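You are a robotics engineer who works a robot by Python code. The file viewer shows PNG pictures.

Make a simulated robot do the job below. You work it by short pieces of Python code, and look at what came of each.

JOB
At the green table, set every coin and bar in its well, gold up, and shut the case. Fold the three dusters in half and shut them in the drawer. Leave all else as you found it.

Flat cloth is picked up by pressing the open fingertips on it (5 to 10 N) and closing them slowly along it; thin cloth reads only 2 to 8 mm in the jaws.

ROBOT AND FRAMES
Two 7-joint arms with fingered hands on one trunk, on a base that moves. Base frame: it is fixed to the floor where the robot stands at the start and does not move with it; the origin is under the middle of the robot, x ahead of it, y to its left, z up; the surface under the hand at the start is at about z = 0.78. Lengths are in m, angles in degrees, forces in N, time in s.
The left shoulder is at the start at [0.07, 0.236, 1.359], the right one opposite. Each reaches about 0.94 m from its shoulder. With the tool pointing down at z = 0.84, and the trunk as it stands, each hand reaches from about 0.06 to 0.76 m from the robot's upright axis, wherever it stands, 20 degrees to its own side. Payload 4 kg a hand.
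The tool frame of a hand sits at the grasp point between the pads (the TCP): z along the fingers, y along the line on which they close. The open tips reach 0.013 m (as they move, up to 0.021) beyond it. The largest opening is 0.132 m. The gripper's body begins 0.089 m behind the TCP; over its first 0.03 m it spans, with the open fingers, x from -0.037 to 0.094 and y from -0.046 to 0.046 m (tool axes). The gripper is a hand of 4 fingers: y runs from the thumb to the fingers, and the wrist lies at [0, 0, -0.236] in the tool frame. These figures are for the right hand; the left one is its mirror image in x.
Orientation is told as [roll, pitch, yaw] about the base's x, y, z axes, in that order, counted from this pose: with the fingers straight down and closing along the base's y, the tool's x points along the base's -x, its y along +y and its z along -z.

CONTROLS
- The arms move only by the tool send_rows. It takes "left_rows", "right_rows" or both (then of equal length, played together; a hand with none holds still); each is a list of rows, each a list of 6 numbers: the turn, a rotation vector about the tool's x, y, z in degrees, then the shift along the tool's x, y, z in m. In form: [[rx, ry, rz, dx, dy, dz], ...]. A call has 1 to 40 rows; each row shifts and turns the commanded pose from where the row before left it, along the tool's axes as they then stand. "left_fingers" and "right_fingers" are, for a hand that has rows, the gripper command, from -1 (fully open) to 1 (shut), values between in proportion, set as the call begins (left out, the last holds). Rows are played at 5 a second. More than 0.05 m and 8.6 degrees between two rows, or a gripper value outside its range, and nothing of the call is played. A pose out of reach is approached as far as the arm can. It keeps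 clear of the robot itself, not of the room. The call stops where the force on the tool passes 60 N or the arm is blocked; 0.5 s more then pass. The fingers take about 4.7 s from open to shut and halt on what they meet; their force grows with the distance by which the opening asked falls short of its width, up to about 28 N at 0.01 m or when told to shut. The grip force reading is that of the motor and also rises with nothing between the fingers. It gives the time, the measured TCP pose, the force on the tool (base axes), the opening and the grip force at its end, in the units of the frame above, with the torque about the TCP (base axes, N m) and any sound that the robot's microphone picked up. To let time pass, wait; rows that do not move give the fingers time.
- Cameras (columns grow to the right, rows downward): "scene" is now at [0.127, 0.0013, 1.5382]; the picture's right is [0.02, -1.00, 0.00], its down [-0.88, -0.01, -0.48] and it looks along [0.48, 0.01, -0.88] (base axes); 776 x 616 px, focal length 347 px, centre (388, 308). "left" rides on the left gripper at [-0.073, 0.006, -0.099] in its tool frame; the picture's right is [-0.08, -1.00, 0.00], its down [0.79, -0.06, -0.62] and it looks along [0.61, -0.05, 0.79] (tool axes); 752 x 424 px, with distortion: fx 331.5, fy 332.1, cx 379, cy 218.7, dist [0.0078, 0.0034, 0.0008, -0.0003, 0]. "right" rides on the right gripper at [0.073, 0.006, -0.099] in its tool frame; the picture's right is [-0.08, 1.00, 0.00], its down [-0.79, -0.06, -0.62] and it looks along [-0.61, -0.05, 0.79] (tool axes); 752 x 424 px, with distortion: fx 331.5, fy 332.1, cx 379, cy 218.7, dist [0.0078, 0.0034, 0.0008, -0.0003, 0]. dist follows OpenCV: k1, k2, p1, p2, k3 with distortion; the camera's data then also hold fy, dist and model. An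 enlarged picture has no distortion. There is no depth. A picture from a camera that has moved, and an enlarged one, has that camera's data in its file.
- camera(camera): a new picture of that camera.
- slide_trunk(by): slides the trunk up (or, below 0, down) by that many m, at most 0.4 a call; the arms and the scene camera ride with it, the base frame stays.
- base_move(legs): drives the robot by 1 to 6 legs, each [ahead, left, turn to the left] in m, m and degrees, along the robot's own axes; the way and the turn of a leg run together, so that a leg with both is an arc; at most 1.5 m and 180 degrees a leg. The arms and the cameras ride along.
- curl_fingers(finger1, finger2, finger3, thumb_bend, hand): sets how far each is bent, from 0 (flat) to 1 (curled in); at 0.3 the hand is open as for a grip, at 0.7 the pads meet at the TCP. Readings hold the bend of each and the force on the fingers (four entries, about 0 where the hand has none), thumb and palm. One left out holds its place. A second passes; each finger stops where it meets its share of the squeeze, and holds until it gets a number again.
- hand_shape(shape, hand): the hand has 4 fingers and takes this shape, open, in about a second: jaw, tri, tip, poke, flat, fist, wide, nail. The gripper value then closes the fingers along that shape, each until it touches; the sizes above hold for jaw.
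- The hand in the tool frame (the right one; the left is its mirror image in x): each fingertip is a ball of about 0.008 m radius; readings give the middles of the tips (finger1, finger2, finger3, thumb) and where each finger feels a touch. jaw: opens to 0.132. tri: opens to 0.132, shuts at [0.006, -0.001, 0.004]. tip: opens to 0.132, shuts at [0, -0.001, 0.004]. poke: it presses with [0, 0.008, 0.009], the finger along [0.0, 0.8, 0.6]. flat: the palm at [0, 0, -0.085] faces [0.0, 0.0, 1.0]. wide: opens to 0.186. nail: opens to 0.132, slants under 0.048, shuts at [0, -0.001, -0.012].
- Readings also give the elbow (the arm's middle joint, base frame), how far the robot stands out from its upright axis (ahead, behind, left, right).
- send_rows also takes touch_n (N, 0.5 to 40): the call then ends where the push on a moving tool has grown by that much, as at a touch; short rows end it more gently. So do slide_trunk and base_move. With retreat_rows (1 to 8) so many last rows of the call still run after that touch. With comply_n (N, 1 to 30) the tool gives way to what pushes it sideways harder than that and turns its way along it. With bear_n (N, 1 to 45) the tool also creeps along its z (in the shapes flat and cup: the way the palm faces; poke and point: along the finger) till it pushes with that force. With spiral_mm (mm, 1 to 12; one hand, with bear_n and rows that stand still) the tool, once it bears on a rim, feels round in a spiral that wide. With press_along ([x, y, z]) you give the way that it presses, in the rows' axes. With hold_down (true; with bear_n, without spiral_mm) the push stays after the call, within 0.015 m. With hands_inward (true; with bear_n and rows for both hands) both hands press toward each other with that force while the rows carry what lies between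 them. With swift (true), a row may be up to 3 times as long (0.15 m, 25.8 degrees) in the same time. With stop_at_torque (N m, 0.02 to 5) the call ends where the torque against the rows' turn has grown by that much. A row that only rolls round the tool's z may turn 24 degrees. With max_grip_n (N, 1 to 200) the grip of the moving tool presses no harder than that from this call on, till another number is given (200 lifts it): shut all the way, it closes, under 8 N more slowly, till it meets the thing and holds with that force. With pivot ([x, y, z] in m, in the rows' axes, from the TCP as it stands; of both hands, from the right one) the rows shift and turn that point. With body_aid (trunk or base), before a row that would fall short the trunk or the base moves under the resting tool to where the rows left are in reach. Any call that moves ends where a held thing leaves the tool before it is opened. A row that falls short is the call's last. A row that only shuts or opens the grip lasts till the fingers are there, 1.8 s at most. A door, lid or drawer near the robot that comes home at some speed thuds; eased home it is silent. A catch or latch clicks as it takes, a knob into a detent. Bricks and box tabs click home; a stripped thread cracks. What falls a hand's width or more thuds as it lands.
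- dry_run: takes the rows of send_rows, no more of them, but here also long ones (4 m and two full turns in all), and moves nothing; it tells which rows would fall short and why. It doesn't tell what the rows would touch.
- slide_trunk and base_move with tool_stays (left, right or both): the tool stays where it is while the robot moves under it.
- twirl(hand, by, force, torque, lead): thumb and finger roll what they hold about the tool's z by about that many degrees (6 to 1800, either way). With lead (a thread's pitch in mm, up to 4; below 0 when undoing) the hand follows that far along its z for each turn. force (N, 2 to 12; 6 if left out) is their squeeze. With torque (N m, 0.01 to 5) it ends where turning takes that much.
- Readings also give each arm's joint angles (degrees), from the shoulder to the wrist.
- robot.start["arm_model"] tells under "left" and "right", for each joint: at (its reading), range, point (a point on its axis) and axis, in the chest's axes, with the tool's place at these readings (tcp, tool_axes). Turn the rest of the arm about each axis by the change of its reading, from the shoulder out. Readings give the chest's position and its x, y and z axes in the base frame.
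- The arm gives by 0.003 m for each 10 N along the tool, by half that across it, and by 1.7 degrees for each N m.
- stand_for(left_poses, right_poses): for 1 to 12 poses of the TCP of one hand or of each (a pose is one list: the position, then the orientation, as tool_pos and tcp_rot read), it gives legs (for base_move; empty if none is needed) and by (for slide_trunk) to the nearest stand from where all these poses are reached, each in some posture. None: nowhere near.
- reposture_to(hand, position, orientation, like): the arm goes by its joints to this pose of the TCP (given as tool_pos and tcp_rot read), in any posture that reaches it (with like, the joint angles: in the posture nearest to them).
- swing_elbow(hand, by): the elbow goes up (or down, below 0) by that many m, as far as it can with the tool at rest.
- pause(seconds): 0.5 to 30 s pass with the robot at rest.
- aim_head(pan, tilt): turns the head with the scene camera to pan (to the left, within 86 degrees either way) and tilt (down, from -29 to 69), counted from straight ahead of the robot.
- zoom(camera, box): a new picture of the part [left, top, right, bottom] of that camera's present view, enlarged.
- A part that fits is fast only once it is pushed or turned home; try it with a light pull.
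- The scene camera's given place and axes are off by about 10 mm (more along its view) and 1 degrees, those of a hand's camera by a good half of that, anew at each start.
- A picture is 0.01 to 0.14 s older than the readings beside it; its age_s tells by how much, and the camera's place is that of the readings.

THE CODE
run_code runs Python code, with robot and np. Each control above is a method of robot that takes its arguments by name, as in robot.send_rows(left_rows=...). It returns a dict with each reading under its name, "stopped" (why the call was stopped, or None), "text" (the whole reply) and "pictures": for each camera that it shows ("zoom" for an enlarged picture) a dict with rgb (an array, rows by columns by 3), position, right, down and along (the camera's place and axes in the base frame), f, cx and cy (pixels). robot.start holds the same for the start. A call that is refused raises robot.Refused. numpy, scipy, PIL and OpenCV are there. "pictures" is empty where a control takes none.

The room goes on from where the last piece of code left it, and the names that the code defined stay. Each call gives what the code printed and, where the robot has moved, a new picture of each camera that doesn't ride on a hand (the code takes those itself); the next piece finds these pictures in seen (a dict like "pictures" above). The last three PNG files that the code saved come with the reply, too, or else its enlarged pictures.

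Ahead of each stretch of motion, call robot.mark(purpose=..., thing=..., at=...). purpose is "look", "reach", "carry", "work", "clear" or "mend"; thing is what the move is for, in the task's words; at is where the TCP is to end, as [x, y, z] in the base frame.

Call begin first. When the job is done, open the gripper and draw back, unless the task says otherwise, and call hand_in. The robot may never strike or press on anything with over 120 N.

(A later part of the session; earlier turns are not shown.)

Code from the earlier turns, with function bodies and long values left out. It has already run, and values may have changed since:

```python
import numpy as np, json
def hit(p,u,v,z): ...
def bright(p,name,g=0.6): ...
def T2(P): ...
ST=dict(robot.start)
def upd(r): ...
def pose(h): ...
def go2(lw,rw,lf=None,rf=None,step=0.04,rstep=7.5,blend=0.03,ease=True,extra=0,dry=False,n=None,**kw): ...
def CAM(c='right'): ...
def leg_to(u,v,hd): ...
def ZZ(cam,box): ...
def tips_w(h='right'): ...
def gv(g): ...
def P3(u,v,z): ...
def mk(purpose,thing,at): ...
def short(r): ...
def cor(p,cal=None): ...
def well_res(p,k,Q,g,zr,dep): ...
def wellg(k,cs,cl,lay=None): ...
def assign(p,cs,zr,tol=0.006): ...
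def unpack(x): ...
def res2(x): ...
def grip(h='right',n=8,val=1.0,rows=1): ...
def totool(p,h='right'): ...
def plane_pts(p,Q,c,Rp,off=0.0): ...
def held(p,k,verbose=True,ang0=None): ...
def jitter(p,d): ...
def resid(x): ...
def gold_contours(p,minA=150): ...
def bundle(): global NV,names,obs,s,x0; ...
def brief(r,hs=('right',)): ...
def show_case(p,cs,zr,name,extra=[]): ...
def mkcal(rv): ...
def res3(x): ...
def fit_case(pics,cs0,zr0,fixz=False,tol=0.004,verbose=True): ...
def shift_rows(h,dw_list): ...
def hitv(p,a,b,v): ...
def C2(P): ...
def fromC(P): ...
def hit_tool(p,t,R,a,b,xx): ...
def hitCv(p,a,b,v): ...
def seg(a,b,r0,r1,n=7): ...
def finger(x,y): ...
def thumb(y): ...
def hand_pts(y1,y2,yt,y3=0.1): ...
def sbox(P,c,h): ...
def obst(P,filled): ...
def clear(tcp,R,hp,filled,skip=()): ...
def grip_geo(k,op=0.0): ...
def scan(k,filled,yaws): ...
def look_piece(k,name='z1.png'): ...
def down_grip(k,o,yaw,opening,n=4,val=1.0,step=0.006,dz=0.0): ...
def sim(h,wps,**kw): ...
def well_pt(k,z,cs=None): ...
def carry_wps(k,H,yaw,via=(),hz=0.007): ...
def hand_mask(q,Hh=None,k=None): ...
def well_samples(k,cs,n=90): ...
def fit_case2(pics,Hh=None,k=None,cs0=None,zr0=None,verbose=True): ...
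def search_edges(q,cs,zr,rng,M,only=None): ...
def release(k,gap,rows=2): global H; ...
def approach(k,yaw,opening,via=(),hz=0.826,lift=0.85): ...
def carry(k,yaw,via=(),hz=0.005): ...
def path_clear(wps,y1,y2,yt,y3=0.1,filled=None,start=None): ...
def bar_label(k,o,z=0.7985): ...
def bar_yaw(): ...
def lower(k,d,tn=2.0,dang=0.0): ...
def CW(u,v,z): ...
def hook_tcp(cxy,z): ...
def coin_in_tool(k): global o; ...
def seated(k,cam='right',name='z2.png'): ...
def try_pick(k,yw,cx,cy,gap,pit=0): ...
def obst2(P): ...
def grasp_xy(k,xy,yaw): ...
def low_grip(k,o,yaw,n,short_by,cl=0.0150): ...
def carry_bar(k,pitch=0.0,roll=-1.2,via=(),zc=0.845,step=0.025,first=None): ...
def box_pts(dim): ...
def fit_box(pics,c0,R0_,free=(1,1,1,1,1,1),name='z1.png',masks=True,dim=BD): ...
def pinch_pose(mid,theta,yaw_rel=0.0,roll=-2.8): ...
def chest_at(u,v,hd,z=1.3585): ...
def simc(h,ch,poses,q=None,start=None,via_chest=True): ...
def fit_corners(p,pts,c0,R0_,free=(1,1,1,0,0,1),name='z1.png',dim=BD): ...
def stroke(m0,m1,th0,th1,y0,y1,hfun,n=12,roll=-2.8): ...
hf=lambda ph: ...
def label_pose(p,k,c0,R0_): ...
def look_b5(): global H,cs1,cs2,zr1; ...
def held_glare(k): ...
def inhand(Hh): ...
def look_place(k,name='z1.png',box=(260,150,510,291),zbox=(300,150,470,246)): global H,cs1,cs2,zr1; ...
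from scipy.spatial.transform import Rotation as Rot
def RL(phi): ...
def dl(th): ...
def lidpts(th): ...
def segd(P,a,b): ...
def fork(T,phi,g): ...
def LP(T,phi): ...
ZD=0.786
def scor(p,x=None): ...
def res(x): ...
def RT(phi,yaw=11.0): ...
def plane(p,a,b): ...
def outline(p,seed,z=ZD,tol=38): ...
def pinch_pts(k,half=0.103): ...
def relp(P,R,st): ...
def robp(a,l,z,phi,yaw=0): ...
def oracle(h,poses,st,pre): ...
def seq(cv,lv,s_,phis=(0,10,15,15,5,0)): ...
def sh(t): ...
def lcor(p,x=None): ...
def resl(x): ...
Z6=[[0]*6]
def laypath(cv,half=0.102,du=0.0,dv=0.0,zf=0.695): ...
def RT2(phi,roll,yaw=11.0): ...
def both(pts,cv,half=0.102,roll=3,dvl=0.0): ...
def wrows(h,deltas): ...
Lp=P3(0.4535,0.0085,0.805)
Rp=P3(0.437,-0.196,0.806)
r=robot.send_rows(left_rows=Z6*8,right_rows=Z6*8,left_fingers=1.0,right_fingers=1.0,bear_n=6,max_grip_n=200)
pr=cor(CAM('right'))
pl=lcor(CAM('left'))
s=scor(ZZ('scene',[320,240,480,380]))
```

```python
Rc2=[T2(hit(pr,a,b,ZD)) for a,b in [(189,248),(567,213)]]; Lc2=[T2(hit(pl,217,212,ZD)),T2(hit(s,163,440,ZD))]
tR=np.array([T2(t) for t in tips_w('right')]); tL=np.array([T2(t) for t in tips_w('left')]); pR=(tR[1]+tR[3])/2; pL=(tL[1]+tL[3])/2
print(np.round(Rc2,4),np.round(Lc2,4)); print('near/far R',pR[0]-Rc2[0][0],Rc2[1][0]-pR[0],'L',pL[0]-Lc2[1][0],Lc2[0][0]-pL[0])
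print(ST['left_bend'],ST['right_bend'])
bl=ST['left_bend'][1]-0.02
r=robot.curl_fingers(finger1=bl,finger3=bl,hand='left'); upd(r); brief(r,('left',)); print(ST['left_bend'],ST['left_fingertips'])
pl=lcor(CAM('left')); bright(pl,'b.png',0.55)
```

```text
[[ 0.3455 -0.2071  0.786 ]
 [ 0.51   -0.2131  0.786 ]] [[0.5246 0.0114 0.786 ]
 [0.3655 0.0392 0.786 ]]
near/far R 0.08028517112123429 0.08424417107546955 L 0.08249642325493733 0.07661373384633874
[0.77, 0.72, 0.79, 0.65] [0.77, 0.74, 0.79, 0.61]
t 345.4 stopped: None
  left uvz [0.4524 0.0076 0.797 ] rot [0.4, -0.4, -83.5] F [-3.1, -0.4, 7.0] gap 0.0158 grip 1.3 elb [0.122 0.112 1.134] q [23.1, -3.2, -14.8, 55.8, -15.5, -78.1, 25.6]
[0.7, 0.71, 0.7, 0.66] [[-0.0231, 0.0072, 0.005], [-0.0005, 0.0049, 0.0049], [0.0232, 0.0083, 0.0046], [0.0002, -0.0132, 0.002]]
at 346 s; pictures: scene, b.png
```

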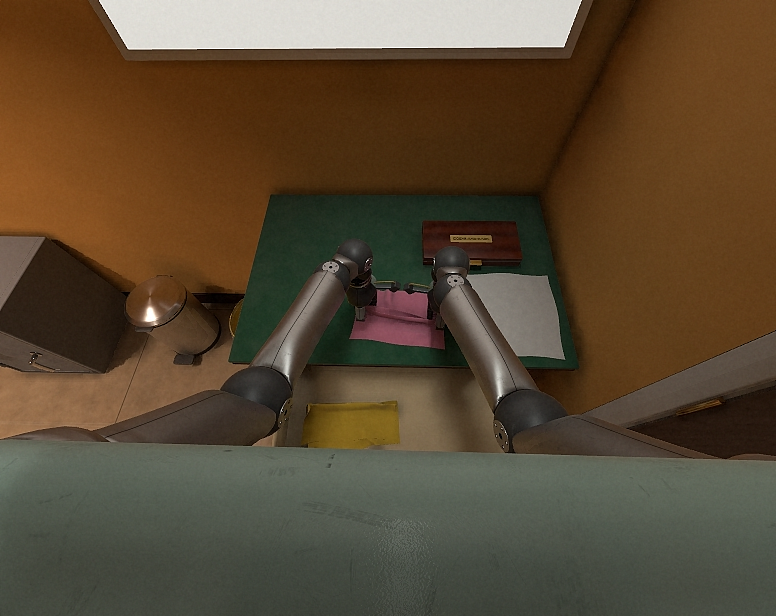

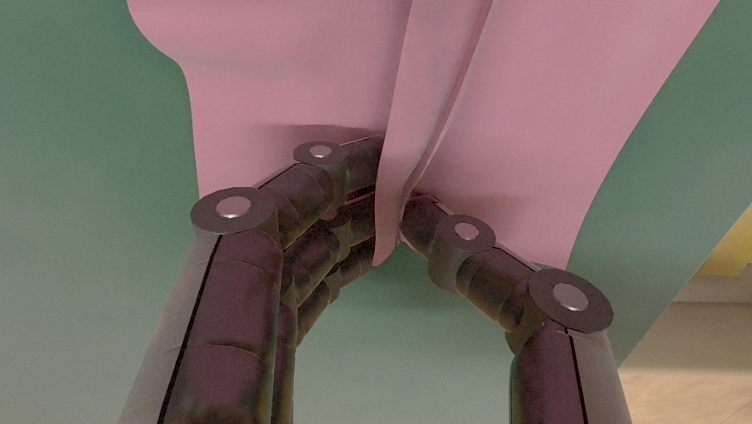

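```python
r=robot.curl_fingers(finger2=0.85,hand='left'); upd(r); brief(r,('left',)); print(ST['left_bend'],ST['left_fingertips'],ST['left_finger forces'])
if ST['left_grip_force']>4:
    r=robot.curl_fingers(finger1=0.73,finger2=0.88,finger3=0.73,hand='right'); upd(r); brief(r,('right',)); print(ST['right_bend'],ST['right_fingertips'])
pl=lcor(CAM('left')); bright(pl,'b.png',0.55); pr=cor(CAM('right')); bright(pr,'a.png',0.55)
```

```text
t 347.5 stopped: None
  left uvz [0.4546 0.0075 0.7975] rot [0.6, -0.2, -83.5] F [1.1, 0.2, 5.9] gap 0.0127 grip 2.6 elb [0.123 0.113 1.134] q [23.2, -3.1, -15.1, 55.9, -15.4, -77.9, 25.6]
[0.7, 0.68, 0.7, 0.68] [[-0.0233, 0.008, 0.0053], [0.0001, 0.011, 0.0046], [0.0234, 0.0067, 0.0061], [0.0, -0.0058, -0.0007]] [0.0, 0.0, 5.9, 0.0, 0.1, 0.0]
at 348 s; pictures: scene, b.png, a.png
```

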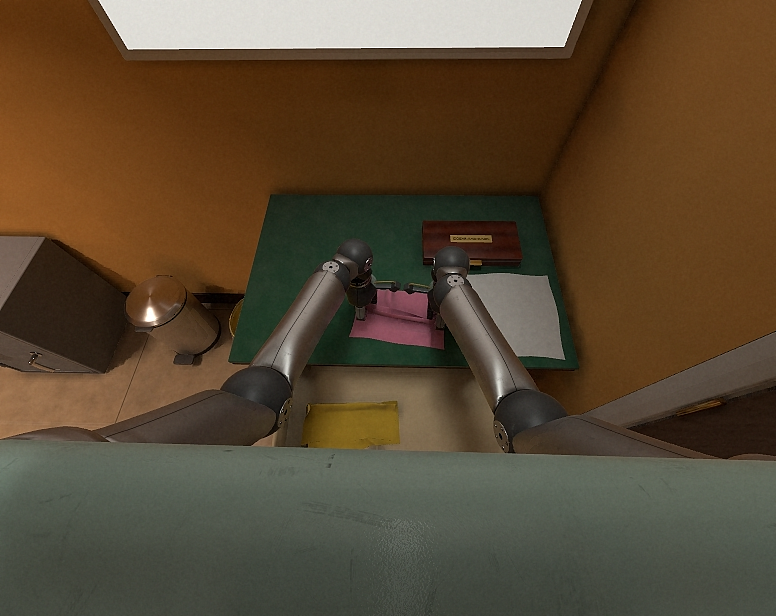

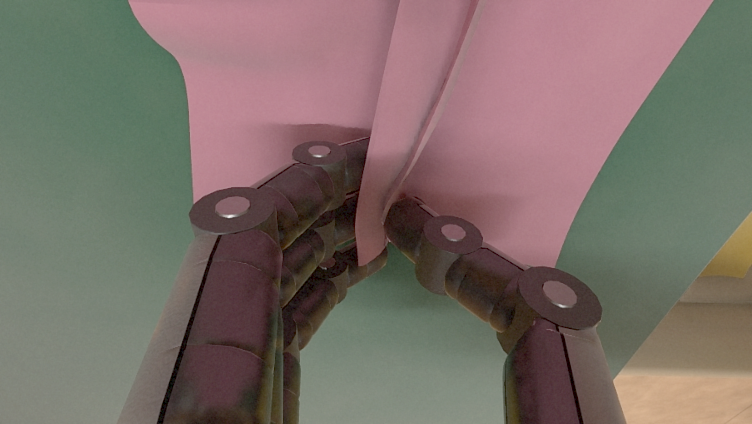

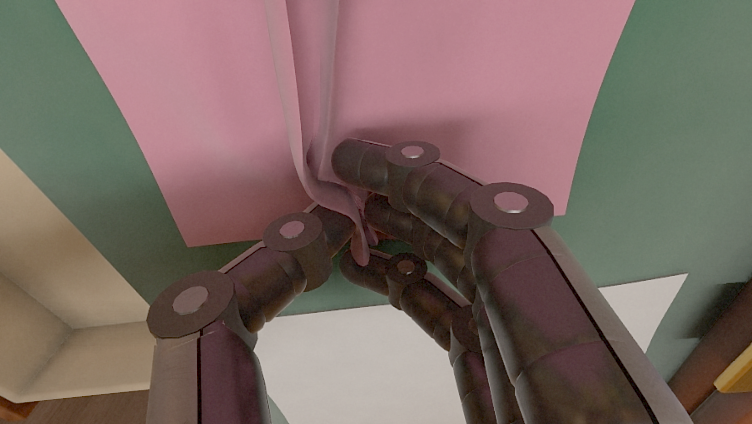

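```python
r=robot.send_rows(left_rows=Z6*2,right_rows=Z6*2,left_fingers=1.0,right_fingers=1.0,max_grip_n=14); upd(r); brief(r,('left','right'))
print(ST['left_fingertips'],ST['right_fingertips'])
if min(ST['left_grip_force'],ST['right_grip_force'])>8:
    PL_,RL_=pose('left'); PR_,RR_=pose('right'); cl=T2(PL_); cr=T2(PR_); cv=(cl[1]+cr[1])/2
    lw=[(P3(cl[0],cl[1]-0.0005,0.83),RL_),(P3(0.443,cv+0.1015,0.915),RT2(2,-2))]
    rw=[(P3(cr[0],cr[1]+0.0005,0.83),RR_),(P3(0.443,cv-0.1015,0.915),RT2(2,2))]
    mk('work','pink duster',rw[-1][0])
    r=go2(lw,rw,step=0.014); print(ST['left_fingertips'],ST['right_fingertips'])
pr=cor(CAM('right')); bright(pr,'a.png',0.7); pl=lcor(CAM('left')); bright(pl,'b.png',0.7)
s=scor(ZZ('scene',[320,220,480,380])); bright(s,'c.png',0.7)
```

```text
t 348.4 stopped: None
  left uvz [0.4543 0.0077 0.7965] rot [0.5, -0.4, -83.5] F [0.7, -0.6, 4.3] gap 0.002 grip 13.4 elb [0.122 0.113 1.134] q [23.2, -3.1, -14.8, 55.7, -15.5, -77.8, 25.6]
  right uvz [ 0.4368 -0.1954  0.7972] rot [0.6, 0.2, -83.4] F [-1.1, -0.7, 7.4] gap 0.0083 grip 14.6 elb [ 0.096 -0.272  1.126] q [18.5, -8.6, -14.1, 60.4, 18.9, -79.1, 1.9]
[[-0.0232, 0.0005, 0.0037], [0.0003, 0.0093, 0.0044], [0.0233, 0.0, 0.0029], [-0.0005, -0.0094, 0.0022]] [[0.023, -0.007, 0.0012], [-0.0001, -0.0014, 0.0039], [-0.023, -0.0089, 0.0005], [0.0, -0.0204, 0.0013]]
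t 351.1 stopped: None
  left uvz [0.443  0.0071 0.913 ] rot [1.7, -1.7, -79.2] F [0.0, -0.9, -0.3] gap 0.001 grip 13.6 elb [0.086 0.095 1.119] q [16.6, -6.4, -8.4, 82.6, -17.1, -98.2, 26.6]
  right uvz [ 0.4425 -0.1958  0.9125] rot [1.9, 2.0, -79.2] F [-0.2, 0.8, 0.0] gap 0.006 grip 13.9 elb [ 0.088 -0.295  1.119] q [17.1, -4.3, -18.7, 82.5, 20.0, -97.9, -0.4]
[[-0.0227, -0.002, 0.0012], [0.0, 0.0102, 0.0052], [0.0227, -0.0063, 0.0002], [0.0002, -0.0091, 0.0016]] [[0.0228, -0.0061, 0.0019], [0.0006, 0.0003, 0.0046], [-0.0235, -0.0079, 0.0011], [0.0005, -0.02, 0.002]]
at 353 s; pictures: scene, a.png, b.png, c.png
```

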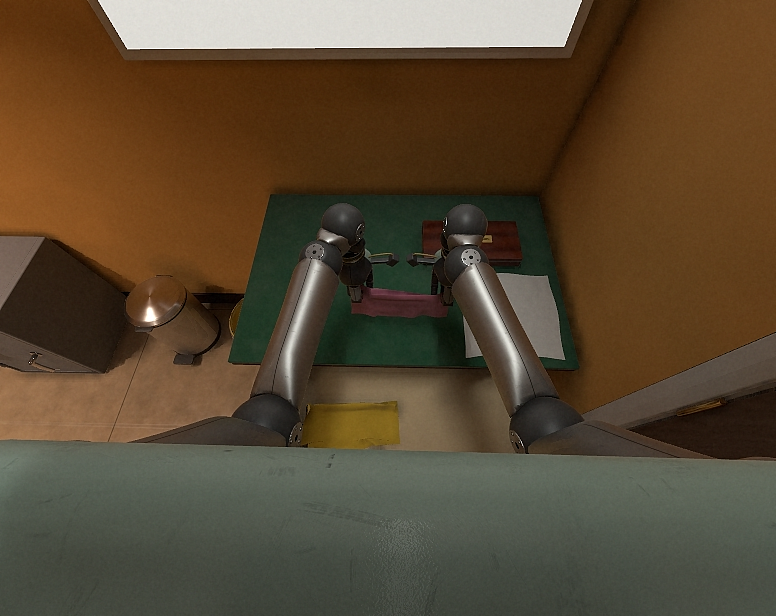

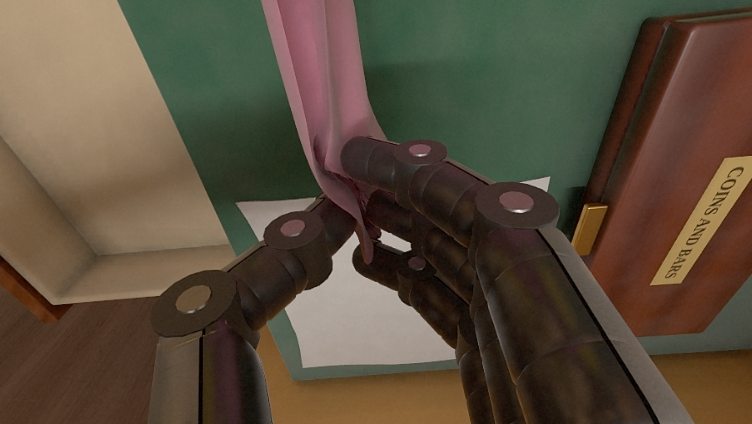

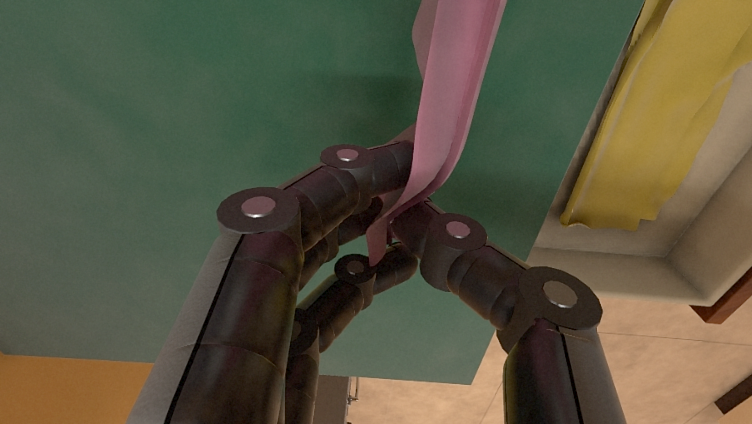

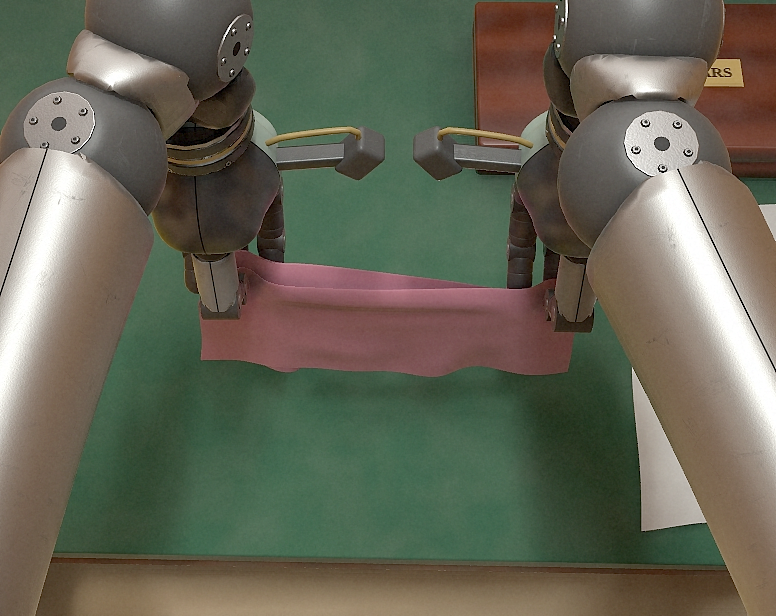

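```python
import io,contextlib
def track(h,ch,poses,q):
    out=[]
    seq=[poses[0]]
    for P,R in poses[1:]:
        P0,R0=seq[-1]; rv=Rot.from_matrix(R0.T@R).as_rotvec()
        for i in range(1,4): seq.append((P0+(P-P0)*i/3,R0@Rot.from_rotvec(rv*i/3).as_matrix()))
    buf=io.StringIO()
    with contextlib.redirect_stdout(buf): q=simc(h,ch,poses,q=q,start=poses[0],via_chest=False)
    return q,buf.getvalue()
qL=np.array(ST['left_joint angles']); qR=np.array(ST['right_joint angles'])
for st in [(-0.17,-0.17,11),(-0.17,-0.16,2),(-0.15,-0.15,-2)]:
    ch=chest_at(st[0],st[1],st[2],1.44); print(st)
    lw,rw=both([(0.38,0.915,3),(0.20,0.885,6),(0.125,0.80,3),(0.236,0.691,5)],-0.235,half=0.1015,roll=2)
    print(track('left',ch,lw,qL)[1],end=''); print(track('right',ch,rw,qR)[1])
print('white pick')
for st in [(-0.08,-0.17,-6),(-0.07,-0.16,-12),(-0.08,-0.19,-8)]:
    ch=chest_at(st[0],st[1],st[2],1.44); print(st)
    lw,rw=both([(0.451,0.845,0),(0.451,0.797,0),(0.44,0.915,3)],-0.385,half=0.103,roll=0)
    print(track('left',ch,lw,qL)[1],end=''); print(track('right',ch,rw,qR)[1])
print([np.round(T2(hit(pr,a,b,0.784)),4) for a,b in [(296,380),(450,370),(700,352)]])
zd=scor(ZZ('scene',[560,330,776,470])); bright(zd,'a.png',0.6)
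```

```text
(-0.17, -0.17, 11)
   q [ 18.  -8. -17.  79. -14. -96.  33.] elb [0.035 0.006 1.125] minv 0.006 j6min -96.0 j2min -8.0 err 0.0
   q [ -7.   5. -32. 108. -13. -93.  45.] elb [-0.116  0.081  1.092] minv 0.008 j6min -97.0 j2min -8.0 err 0.0
   q [-11.  12. -41. 101. -10. -81.  52.] elb [-0.142  0.12   1.099] minv 0.085 j6min -92.0 j2min 6.0 err 0.0
   q [  6.   3. -38.  63. -10. -61.  48.] elb [-0.037  0.065  1.098] minv 0.065 j6min -80.0 j2min 3.0 err 0.0
   q [ 14.  -2. -11.  87.  18. -98.  -7.] elb [ 0.016 -0.39   1.112] minv -0.39 j6min -98.0 j2min -2.0 err 0.0
   q [-16.   7. -18. 116.  22. -92.  -2.] elb [-0.168 -0.435  1.1  ] minv -0.435 j6min -99.0 j2min -1.0 err 0.0
   q [-27.   1. -14. 109.  20. -78.  -6.] elb [-0.229 -0.406  1.117] minv -0.434 j6min -91.0 j2min 1.0 err 0.0
   q [ -6.  -7.  -3.  72.  11. -62.  -7.] elb [-0.101 -0.364  1.094] minv -0.4 j6min -77.0 j2min -7.0 err 0.0

(-0.17, -0.16, 2)
   q [ 13.  -5. -10.  87. -13. -98.  33.] elb [0.038 0.009 1.111] minv 0.009 j6min -98.0 j2min -5.0 err 0.0
   q [-12.   8. -27. 113. -12. -93.  48.] elb [-0.103  0.1    1.096] minv 0.011 j6min -98.0 j2min -5.0 err 0.0
   q [-16.  15. -36. 105.  -8. -80.  56.] elb [-0.119  0.141  1.105] minv 0.105 j6min -92.0 j2min 8.0 err 0.0
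   q [  1.   7. -32.  70. -10. -62.  51.] elb [-0.026  0.081  1.094] minv 0.081 j6min -79.0 j2min 7.0 err 0.0
   q [ 20.  -6. -17.  78.  16. -96.  -6.] elb [ 0.012 -0.38   1.126] minv -0.38 j6min -96.0 j2min -6.0 err 0.0
   q [-10.   5. -25. 111.  19. -93.  -3.] elb [-0.173 -0.419  1.094] minv -0.419 j6min -97.0 j2min -6.0 err 0.0
   q [-21.   3. -21. 105.  18. -80.  -6.] elb [-0.234 -0.398  1.105] minv -0.418 j6min -92.0 j2min 3.0 err 0.0
   q [ -0.  -7. -11.  66.  10. -61.  -7.] elb [-0.101 -0.363  1.096] minv -0.393 j6min -79.0 j2min -7.0 err 0.0

(-0.15, -0.15, -2)
   q [  8.  -4.  -8.  94. -13. -99.  34.] elb [0.042 0.018 1.102] minv 0.018 j6min -99.0 j2min -4.0 err 0.0
   q [-15.  11. -28. 117. -11. -92.  53.] elb [-0.08   0.127  1.101] minv 0.021 j6min -99.0 j2min -4.0 err 0.0
   q [-17.  18. -39. 107.  -7. -79.  62.] elb [-0.082  0.167  1.112] minv 0.131 j6min -91.0 j2min 11.0 err 0.0
   q [ -2.  10. -33.  74. -10. -62.  57.] elb [-0.006  0.102  1.095] minv 0.102 j6min -78.0 j2min 10.0 err 0.0
   q [ 19.  -7. -20.  79.  15. -96.  -7.] elb [ 0.012 -0.375  1.125] minv -0.375 j6min -96.0 j2min -7.0 err 0.0
   q [-11.   6. -27. 111.  18. -93.  -4.] elb [-0.175 -0.409  1.094] minv -0.409 j6min -97.0 j2min -6.0 err 0.0
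   q [-22.   4. -23. 105.  17. -80.  -7.] elb [-0.235 -0.387  1.107] minv -0.407 j6min -92.0 j2min 4.0 err 0.0
   q [ -1.  -6. -14.  67.   9. -62.  -8.] elb [-0.101 -0.356  1.096] minv -0.383 j6min -79.0 j2min -6.0 err 0.0

white pick
(-0.08, -0.17, -6)
   q [ 19.  -7. -20.  68.  -6. -88.  44.] elb [ 0.174 -0.056  1.125] minv -0.056 j6min -88.0 j2min -7.0 err 0.0
   q [ 21.  -7. -21.  57.  -5. -79.  44.] elb [ 0.184 -0.061  1.131] minv -0.061 j6min -87.0 j2min -7.0 err 0.0
   q [ 16.  -5. -23.  84.  -5. -98.  45.] elb [ 0.16  -0.044  1.117] minv -0.059 j6min -98.0 j2min -7.0 err 0.0
   q [ 26.  -5.  -9.  58.   8. -85. -15.] elb [ 0.101 -0.434  1.144] minv -0.434 j6min -85.0 j2min -5.0 err 0.0
   q [ 29.  -6.  -7.  46.   7. -75. -15.] elb [ 0.117 -0.435  1.154] minv -0.435 j6min -83.0 j2min -6.0 err 0.0
   q [ 21.  -3. -10.  77.   9. -96. -16.] elb [ 0.073 -0.436  1.129] minv -0.436 j6min -96.0 j2min -6.0 err 0.0

(-0.07, -0.16, -12)
   q [ 14.  -4. -16.  75.  -5. -90.  45.] elb [ 0.18  -0.048  1.113] minv -0.048 j6min -90.0 j2min -4.0 err 0.0
   q [ 16.  -4. -17.  65.  -5. -82.  45.] elb [ 0.187 -0.051  1.117] minv -0.051 j6min -89.0 j2min -4.0 err 0.0
   q [  12.   -3.  -19.   90.   -4. -100.   47.] elb [ 0.169 -0.036  1.108] minv -0.049 j6min -100.0 j2min -4.0 err 0.0
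   q [ 29.  -8. -12.  52.   7. -83. -15.] elb [ 0.104 -0.429  1.157] minv -0.429 j6min -83.0 j2min -8.0 err 0.0
   q [ 33.  -9. -11.  38.   6. -72. -14.] elb [ 0.124 -0.432  1.172] minv -0.432 j6min -81.0 j2min -9.0 err 0.0
   q [ 24.  -6. -14.  73.   8. -94. -16.] elb [ 0.073 -0.429  1.137] minv -0.431 j6min -94.0 j2min -9.0 err 0.0

(-0.08, -0.19, -8)
   q [ 15.  -5. -16.  73.  -7. -90.  43.] elb [ 0.166 -0.065  1.116] minv -0.065 j6min -90.0 j2min -5.0 err 0.0
   q [ 17.  -5. -17.  63.  -6. -81.  43.] elb [ 0.175 -0.068  1.119] minv -0.068 j6min -88.0 j2min -5.0 err 0.0
   q [ 13.  -4. -19.  88.  -6. -99.  44.] elb [ 0.152 -0.054  1.109] minv -0.066 j6min -99.0 j2min -4.0 err 0.0
   q [ 27.  -7. -12.  56.   9. -84. -13.] elb [ 0.1   -0.447  1.149] minv -0.447 j6min -84.0 j2min -7.0 err 0.0
   q [ 30.  -8. -10.  43.   7. -74. -13.] elb [ 0.117 -0.448  1.16 ] minv -0.448 j6min -83.0 j2min -8.0 err 0.0
   q [ 22.  -5. -14.  76.  10. -95. -14.] elb [ 0.071 -0.45   1.132] minv -0.45 j6min -95.0 j2min -8.0 err 0.0

[array([ 0.3062, -0.5407,  0.784 ]), array([ 0.5081, -0.5418,  0.784 ]), array([ 0.8187, -0.5347,  0.784 ])]
at 353 s; pictures: a.png
```

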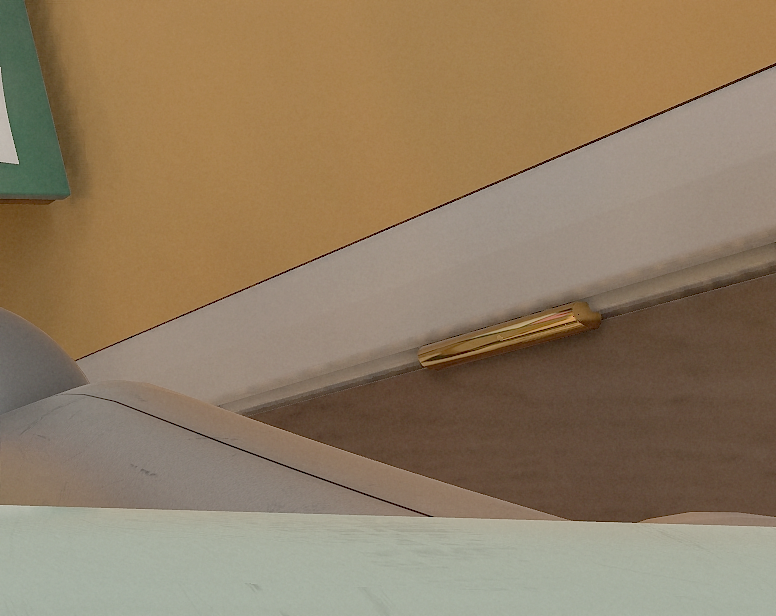

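```python
CVP=-0.236
mk('carry','pink duster',P3(0.236,CVP-0.1015,0.691))
r=robot.base_move(legs=[leg_to(-0.17,-0.16,2)]); upd(r); brief(r,('left','right'))
lw,rw=both([(0.28,0.905,5),(0.19,0.875,6),(0.125,0.82,4),(0.108,0.778,2)],CVP+0.002,half=0.1015,roll=2)
d=short(go2(lw,rw,step=0.025,dry=True)); print(d)
if d.startswith('every') and r['stopped'] is None:
    r=go2(lw,rw,step=0.025)
pr=cor(CAM('right')); bright(pr,'a.png',0.7); pl=lcor(CAM('left')); bright(pl,'b.png',0.7)
s=scor(ZZ('scene',[270,310,510,470])); bright(s,'c.png',0.7)
```

```text
t 354.4 stopped: None
  left uvz [ 0.396  -0.1453  0.9134] rot [1.8, -1.6, -88.2] F [0.0, -0.1, -0.4] gap 0.001 grip 14.2 elb [ 0.059 -0.001  1.119] q [16.6, -6.4, -8.5, 82.5, -17.1, -98.1, 26.6]
  right uvz [ 0.3639 -0.346   0.9122] rot [1.9, 2.1, -88.3] F [-0.2, 1.1, -0.3] gap 0.006 grip 14.2 elb [-0.001 -0.387  1.119] q [17.2, -4.4, -18.6, 82.3, 20.0, -97.8, -0.4]
every row is in reach
t 358.4 stopped: None
  left uvz [ 0.1087 -0.1309  0.7778] rot [2.0, -2.1, -79.0] F [0.2, -0.5, 0.0] gap 0.001 grip 13.2 elb [-0.12   0.146  1.107] q [-16.3, 15.4, -38.2, 102.3, -5.9, -77.1, 55.7]
  right uvz [ 0.1087 -0.3341  0.7781] rot [2.1, 1.9, -79.1] F [-0.2, 0.3, 0.2] gap 0.006 grip 14.0 elb [-0.243 -0.393  1.109] q [-22.7, 3.0, -20.2, 102.4, 16.2, -77.1, -5.1]
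at 360 s; pictures: scene, a.png, b.png, c.png
```

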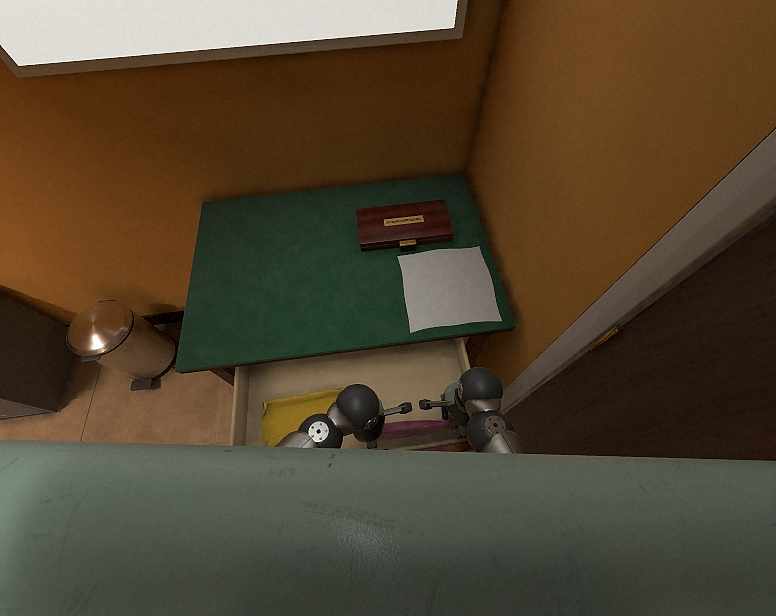

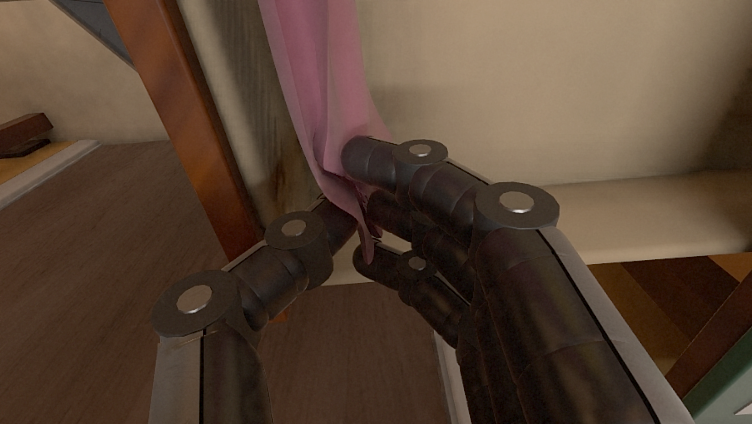

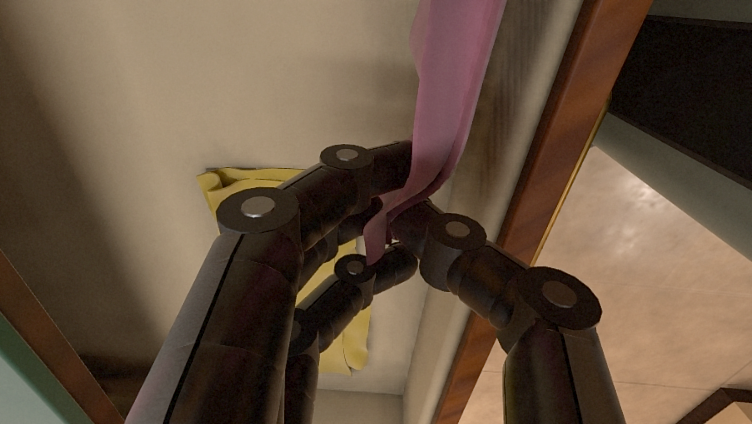

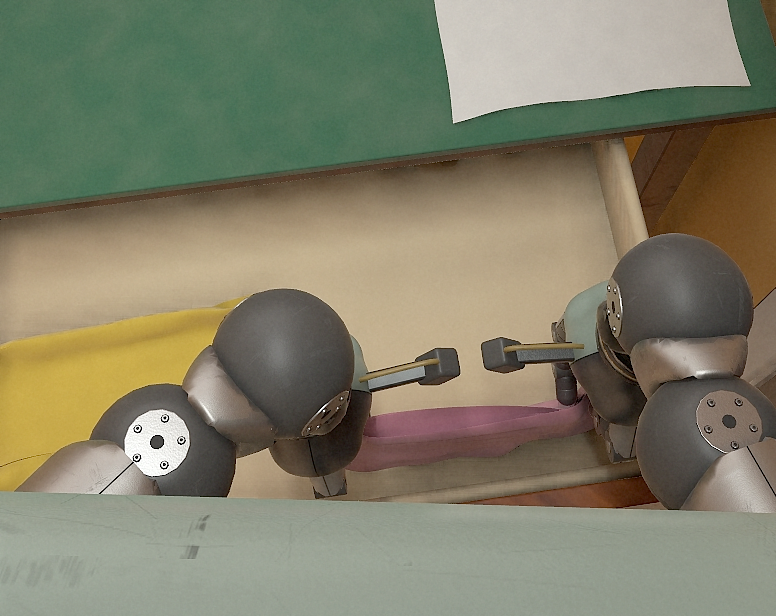

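```python
CVP=-0.242
lw,rw=both([(0.114,0.760,2),(0.165,0.743,3),(0.205,0.717,4),(0.238,0.691,6)],CVP,half=0.1018,roll=2)
d=short(go2(lw,rw,step=0.014,blend=0.01,dry=True)); print(d)
if d.startswith('every'): r=go2(lw,rw,step=0.014,blend=0.01)
pr=cor(CAM('right')); bright(pr,'a.png',0.6); pl=lcor(CAM('left')); bright(pl,'b.png',0.6)
s=scor(ZZ('scene',[335,340,485,450])); bright(s,'c.png',0.8)
```

```text
every row is in reach
t 363.4 stopped: None
  left uvz [ 0.2379 -0.1402  0.6909] rot [5.9, -2.2, -78.9] F [-0.3, -0.8, -0.3] gap 0.001 grip 13.9 elb [-0.023  0.083  1.095] q [1.5, 7.3, -34.8, 70.1, -8.8, -61.0, 52.3]
  right uvz [ 0.2373 -0.3445  0.6904] rot [5.7, 1.9, -79.0] F [-0.1, 0.6, 0.3] gap 0.006 grip 14.5 elb [-0.105 -0.367  1.095] q [-1.1, -5.6, -10.8, 67.1, 8.1, -60.9, -5.8]
at 363 s; pictures: scene, a.png, b.png, c.png
```

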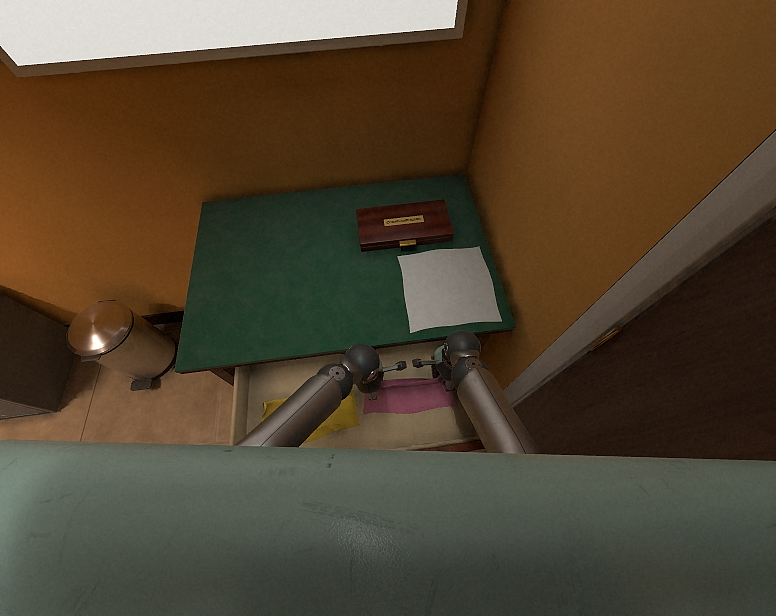

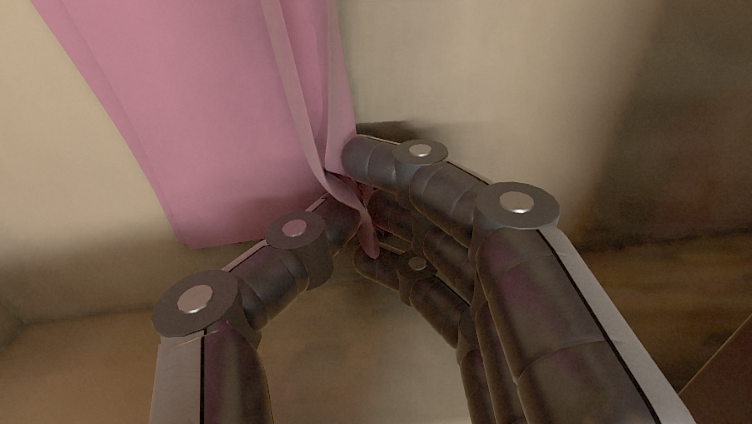

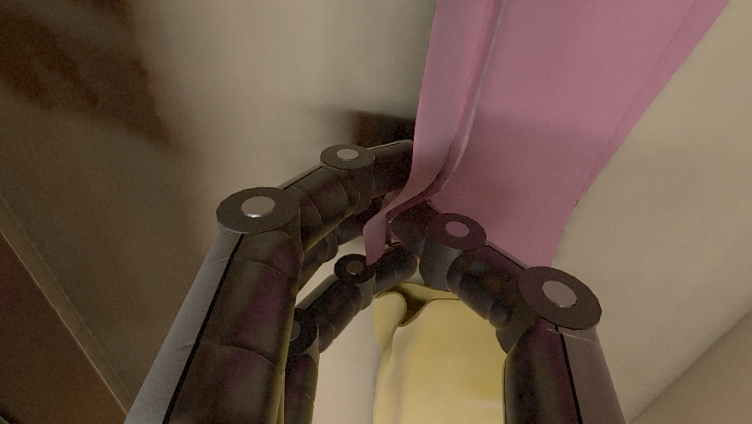

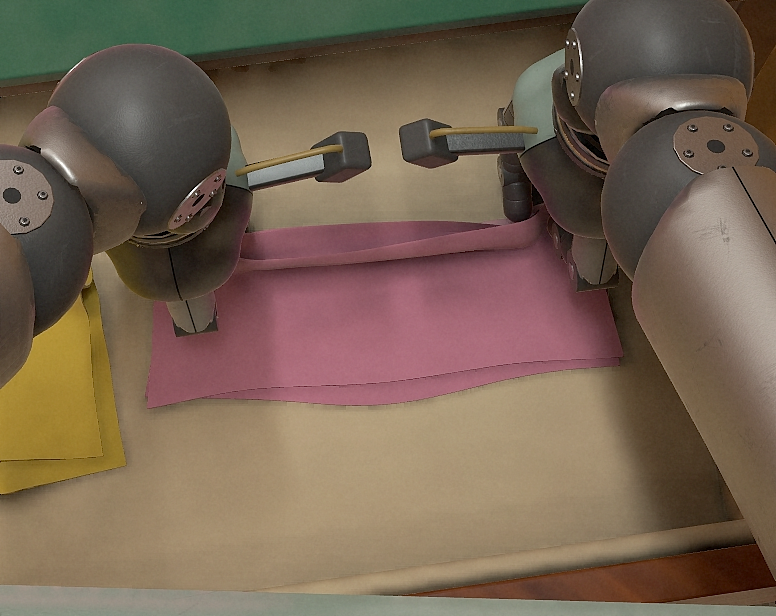

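```python
mk('clear','pink duster',P3(0.232,CVP-0.1018,0.70))
r=robot.send_rows(left_rows=Z6*1,right_rows=Z6*1,left_fingers=gv(0.06),right_fingers=gv(0.06)); upd(r); brief(r,('left','right'))
print(ST['left_finger forces'],ST['right_finger forces'])
pr=cor(CAM('right')); bright(pr,'a.png',0.6); pl=lcor(CAM('left')); bright(pl,'b.png',0.6)
s=scor(ZZ('scene',[335,340,485,450])); bright(s,'c.png',0.8)
```

```text
t 364.6 stopped: None
  left uvz [ 0.2379 -0.14    0.6908] rot [5.9, -2.2, -78.9] F [-0.4, -0.4, -0.2] gap 0.0595 grip 0.1 elb [-0.023  0.083  1.095] q [1.5, 7.3, -34.8, 70.1, -8.8, -61.0, 52.3]
  right uvz [ 0.2374 -0.3444  0.6904] rot [5.7, 1.9, -79.0] F [-0.2, -0.2, 0.2] gap 0.0592 grip 0.0 elb [-0.105 -0.367  1.095] q [-1.1, -5.6, -10.8, 67.1, 8.1, -60.9, -5.8]
[0.0, 0.0, 0.1, 0.0, 0.0, 0.0] [0.0, 0.1, 0.0, 0.0, 0.0, 0.0]
at 365 s; pictures: scene, a.png, b.png, c.png
```

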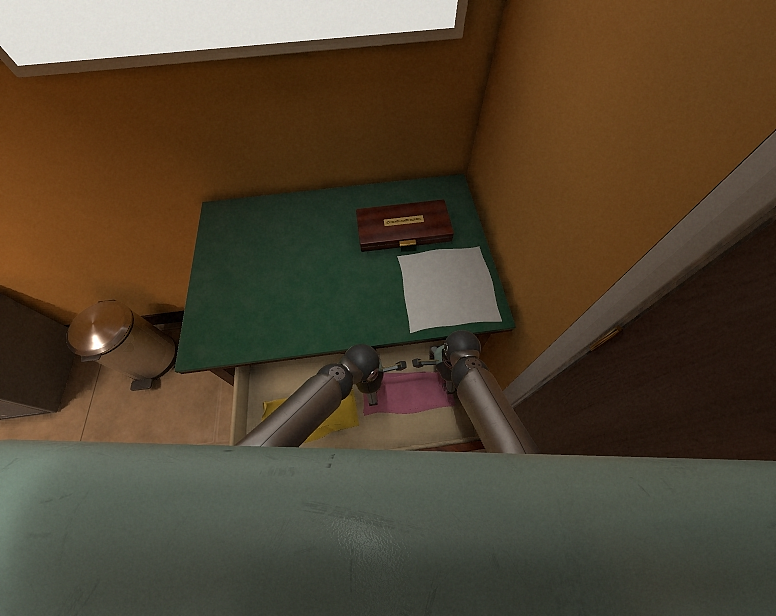

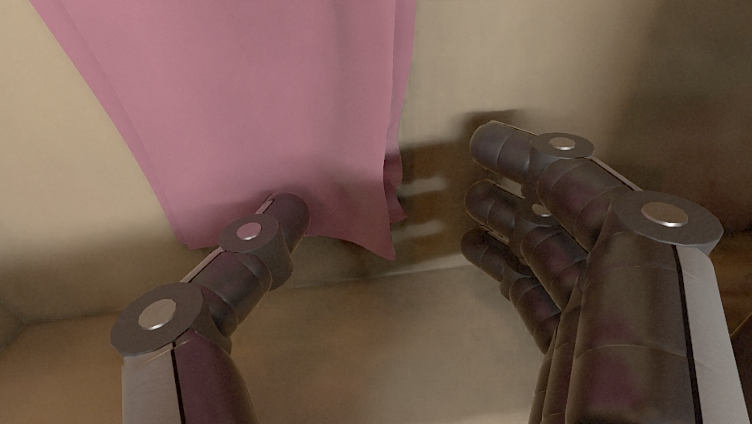

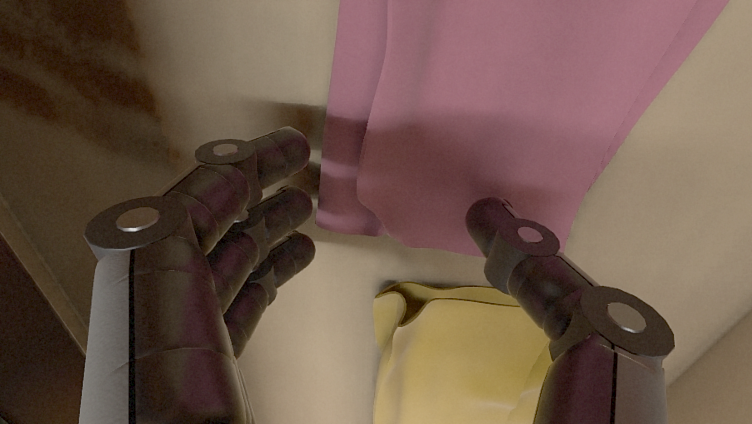

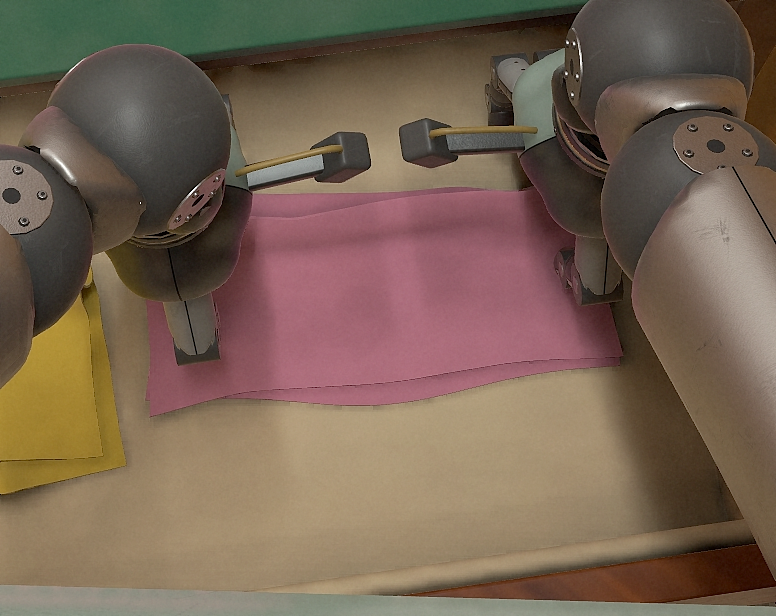

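```python
lw,rw=both([(0.231,0.703,12),(0.213,0.75,12),(0.225,0.845,8)],CVP,half=0.105,roll=1)
d=short(go2(lw,rw,step=0.03,blend=0.008,dry=True)); print(d)
r=go2(lw,rw,step=0.03,blend=0.008)
mk('reach','white duster',P3(0.451,-0.487,0.84))
r=robot.base_move(legs=[leg_to(-0.08,-0.17,-6)]); upd(r); brief(r,('right','left')); print(ST['robot x, y, heading'],ST['stands out'])
lw=[(P3(0.451,-0.272,0.84),RT(0.3,11.2))]; rw=[(P3(0.452,-0.484,0.84),RT(0.3,11.2))]
d=short(go2(lw,rw,dry=True)); print(d,sim('left',lw),sim('right',rw))
if d.startswith('every') and r['stopped'] is None:
    r=go2(lw,rw,step=0.03,lf=gv(0.066),rf=gv(0.066))
pr=cor(CAM('right')); bright(pr,'a.png',0.7); pl=lcor(CAM('left')); bright(pl,'b.png',0.7)
s=scor(ZZ('scene',[280,200,560,460])); bright(s,'c.png',0.7)
```

```text
every row is in reach
t 366.5 stopped: None
  left uvz [ 0.2244 -0.1373  0.8447] rot [8.0, -0.8, -79.2] F [-0.3, 0.1, 0.2] gap 0.0595 grip 0.0 elb [-0.071  0.113  1.096] q [-7.2, 10.9, -32.5, 104.6, -4.8, -86.1, 47.7]
  right uvz [ 0.2253 -0.3478  0.8455] rot [8.1, 1.1, -78.9] F [0.2, 0.1, 0.3] gap 0.0595 grip 0.1 elb [-0.162 -0.401  1.093] q [-9.3, 2.4, -21.0, 102.7, 19.3, -84.6, -7.4]
t 368.2 stopped: None
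  right uvz [ 0.2818 -0.4143  0.845 ] rot [8.0, 1.1, -87.1] F [0.1, -0.1, 0.1] gap 0.0595 grip 0.1 elb [-0.109 -0.412  1.093] q [-9.3, 2.4, -21.0, 102.7, 19.3, -84.7, -7.4]
  left uvz [ 0.3116 -0.206   0.8447] rot [7.9, -0.7, -87.4] F [0.1, 0.1, -0.2] gap 0.0595 grip 0.0 elb [0.055 0.085 1.096] q [-7.2, 11.0, -32.5, 104.6, -4.8, -86.1, 47.8]
[-0.0468, -0.1842, -6.2] [0.48, 0.29, 0.35, 0.3]
every row is in reach (array([ 18.,  -6., -19.,  69.,  -5., -88.,  43.]), array([ 0.17 , -0.051,  1.122]), 'min v', np.float64(-0.051)) (array([ 26.,  -6.,  -9.,  57.,   9., -84., -16.]), array([ 0.102, -0.433,  1.145]), 'min v', np.float64(-0.433))
t 370.2 stopped: None
  left uvz [ 0.4503 -0.2728  0.8405] rot [0.6, 0.1, -78.9] F [-0.2, -0.4, 0.2] gap 0.0655 grip 0.1 elb [ 0.166 -0.048  1.119] q [16.9, -5.6, -19.9, 70.8, -4.3, -88.0, 42.3]
  right uvz [ 0.4509 -0.4835  0.8404] rot [0.3, 0.1, -78.7] F [-0.3, 0.1, 0.4] gap 0.0653 grip 0.0 elb [ 0.096 -0.432  1.142] q [25.3, -5.5, -9.4, 59.2, 8.5, -84.5, -15.2]
at 370 s; pictures: scene, a.png, b.png, c.png
```

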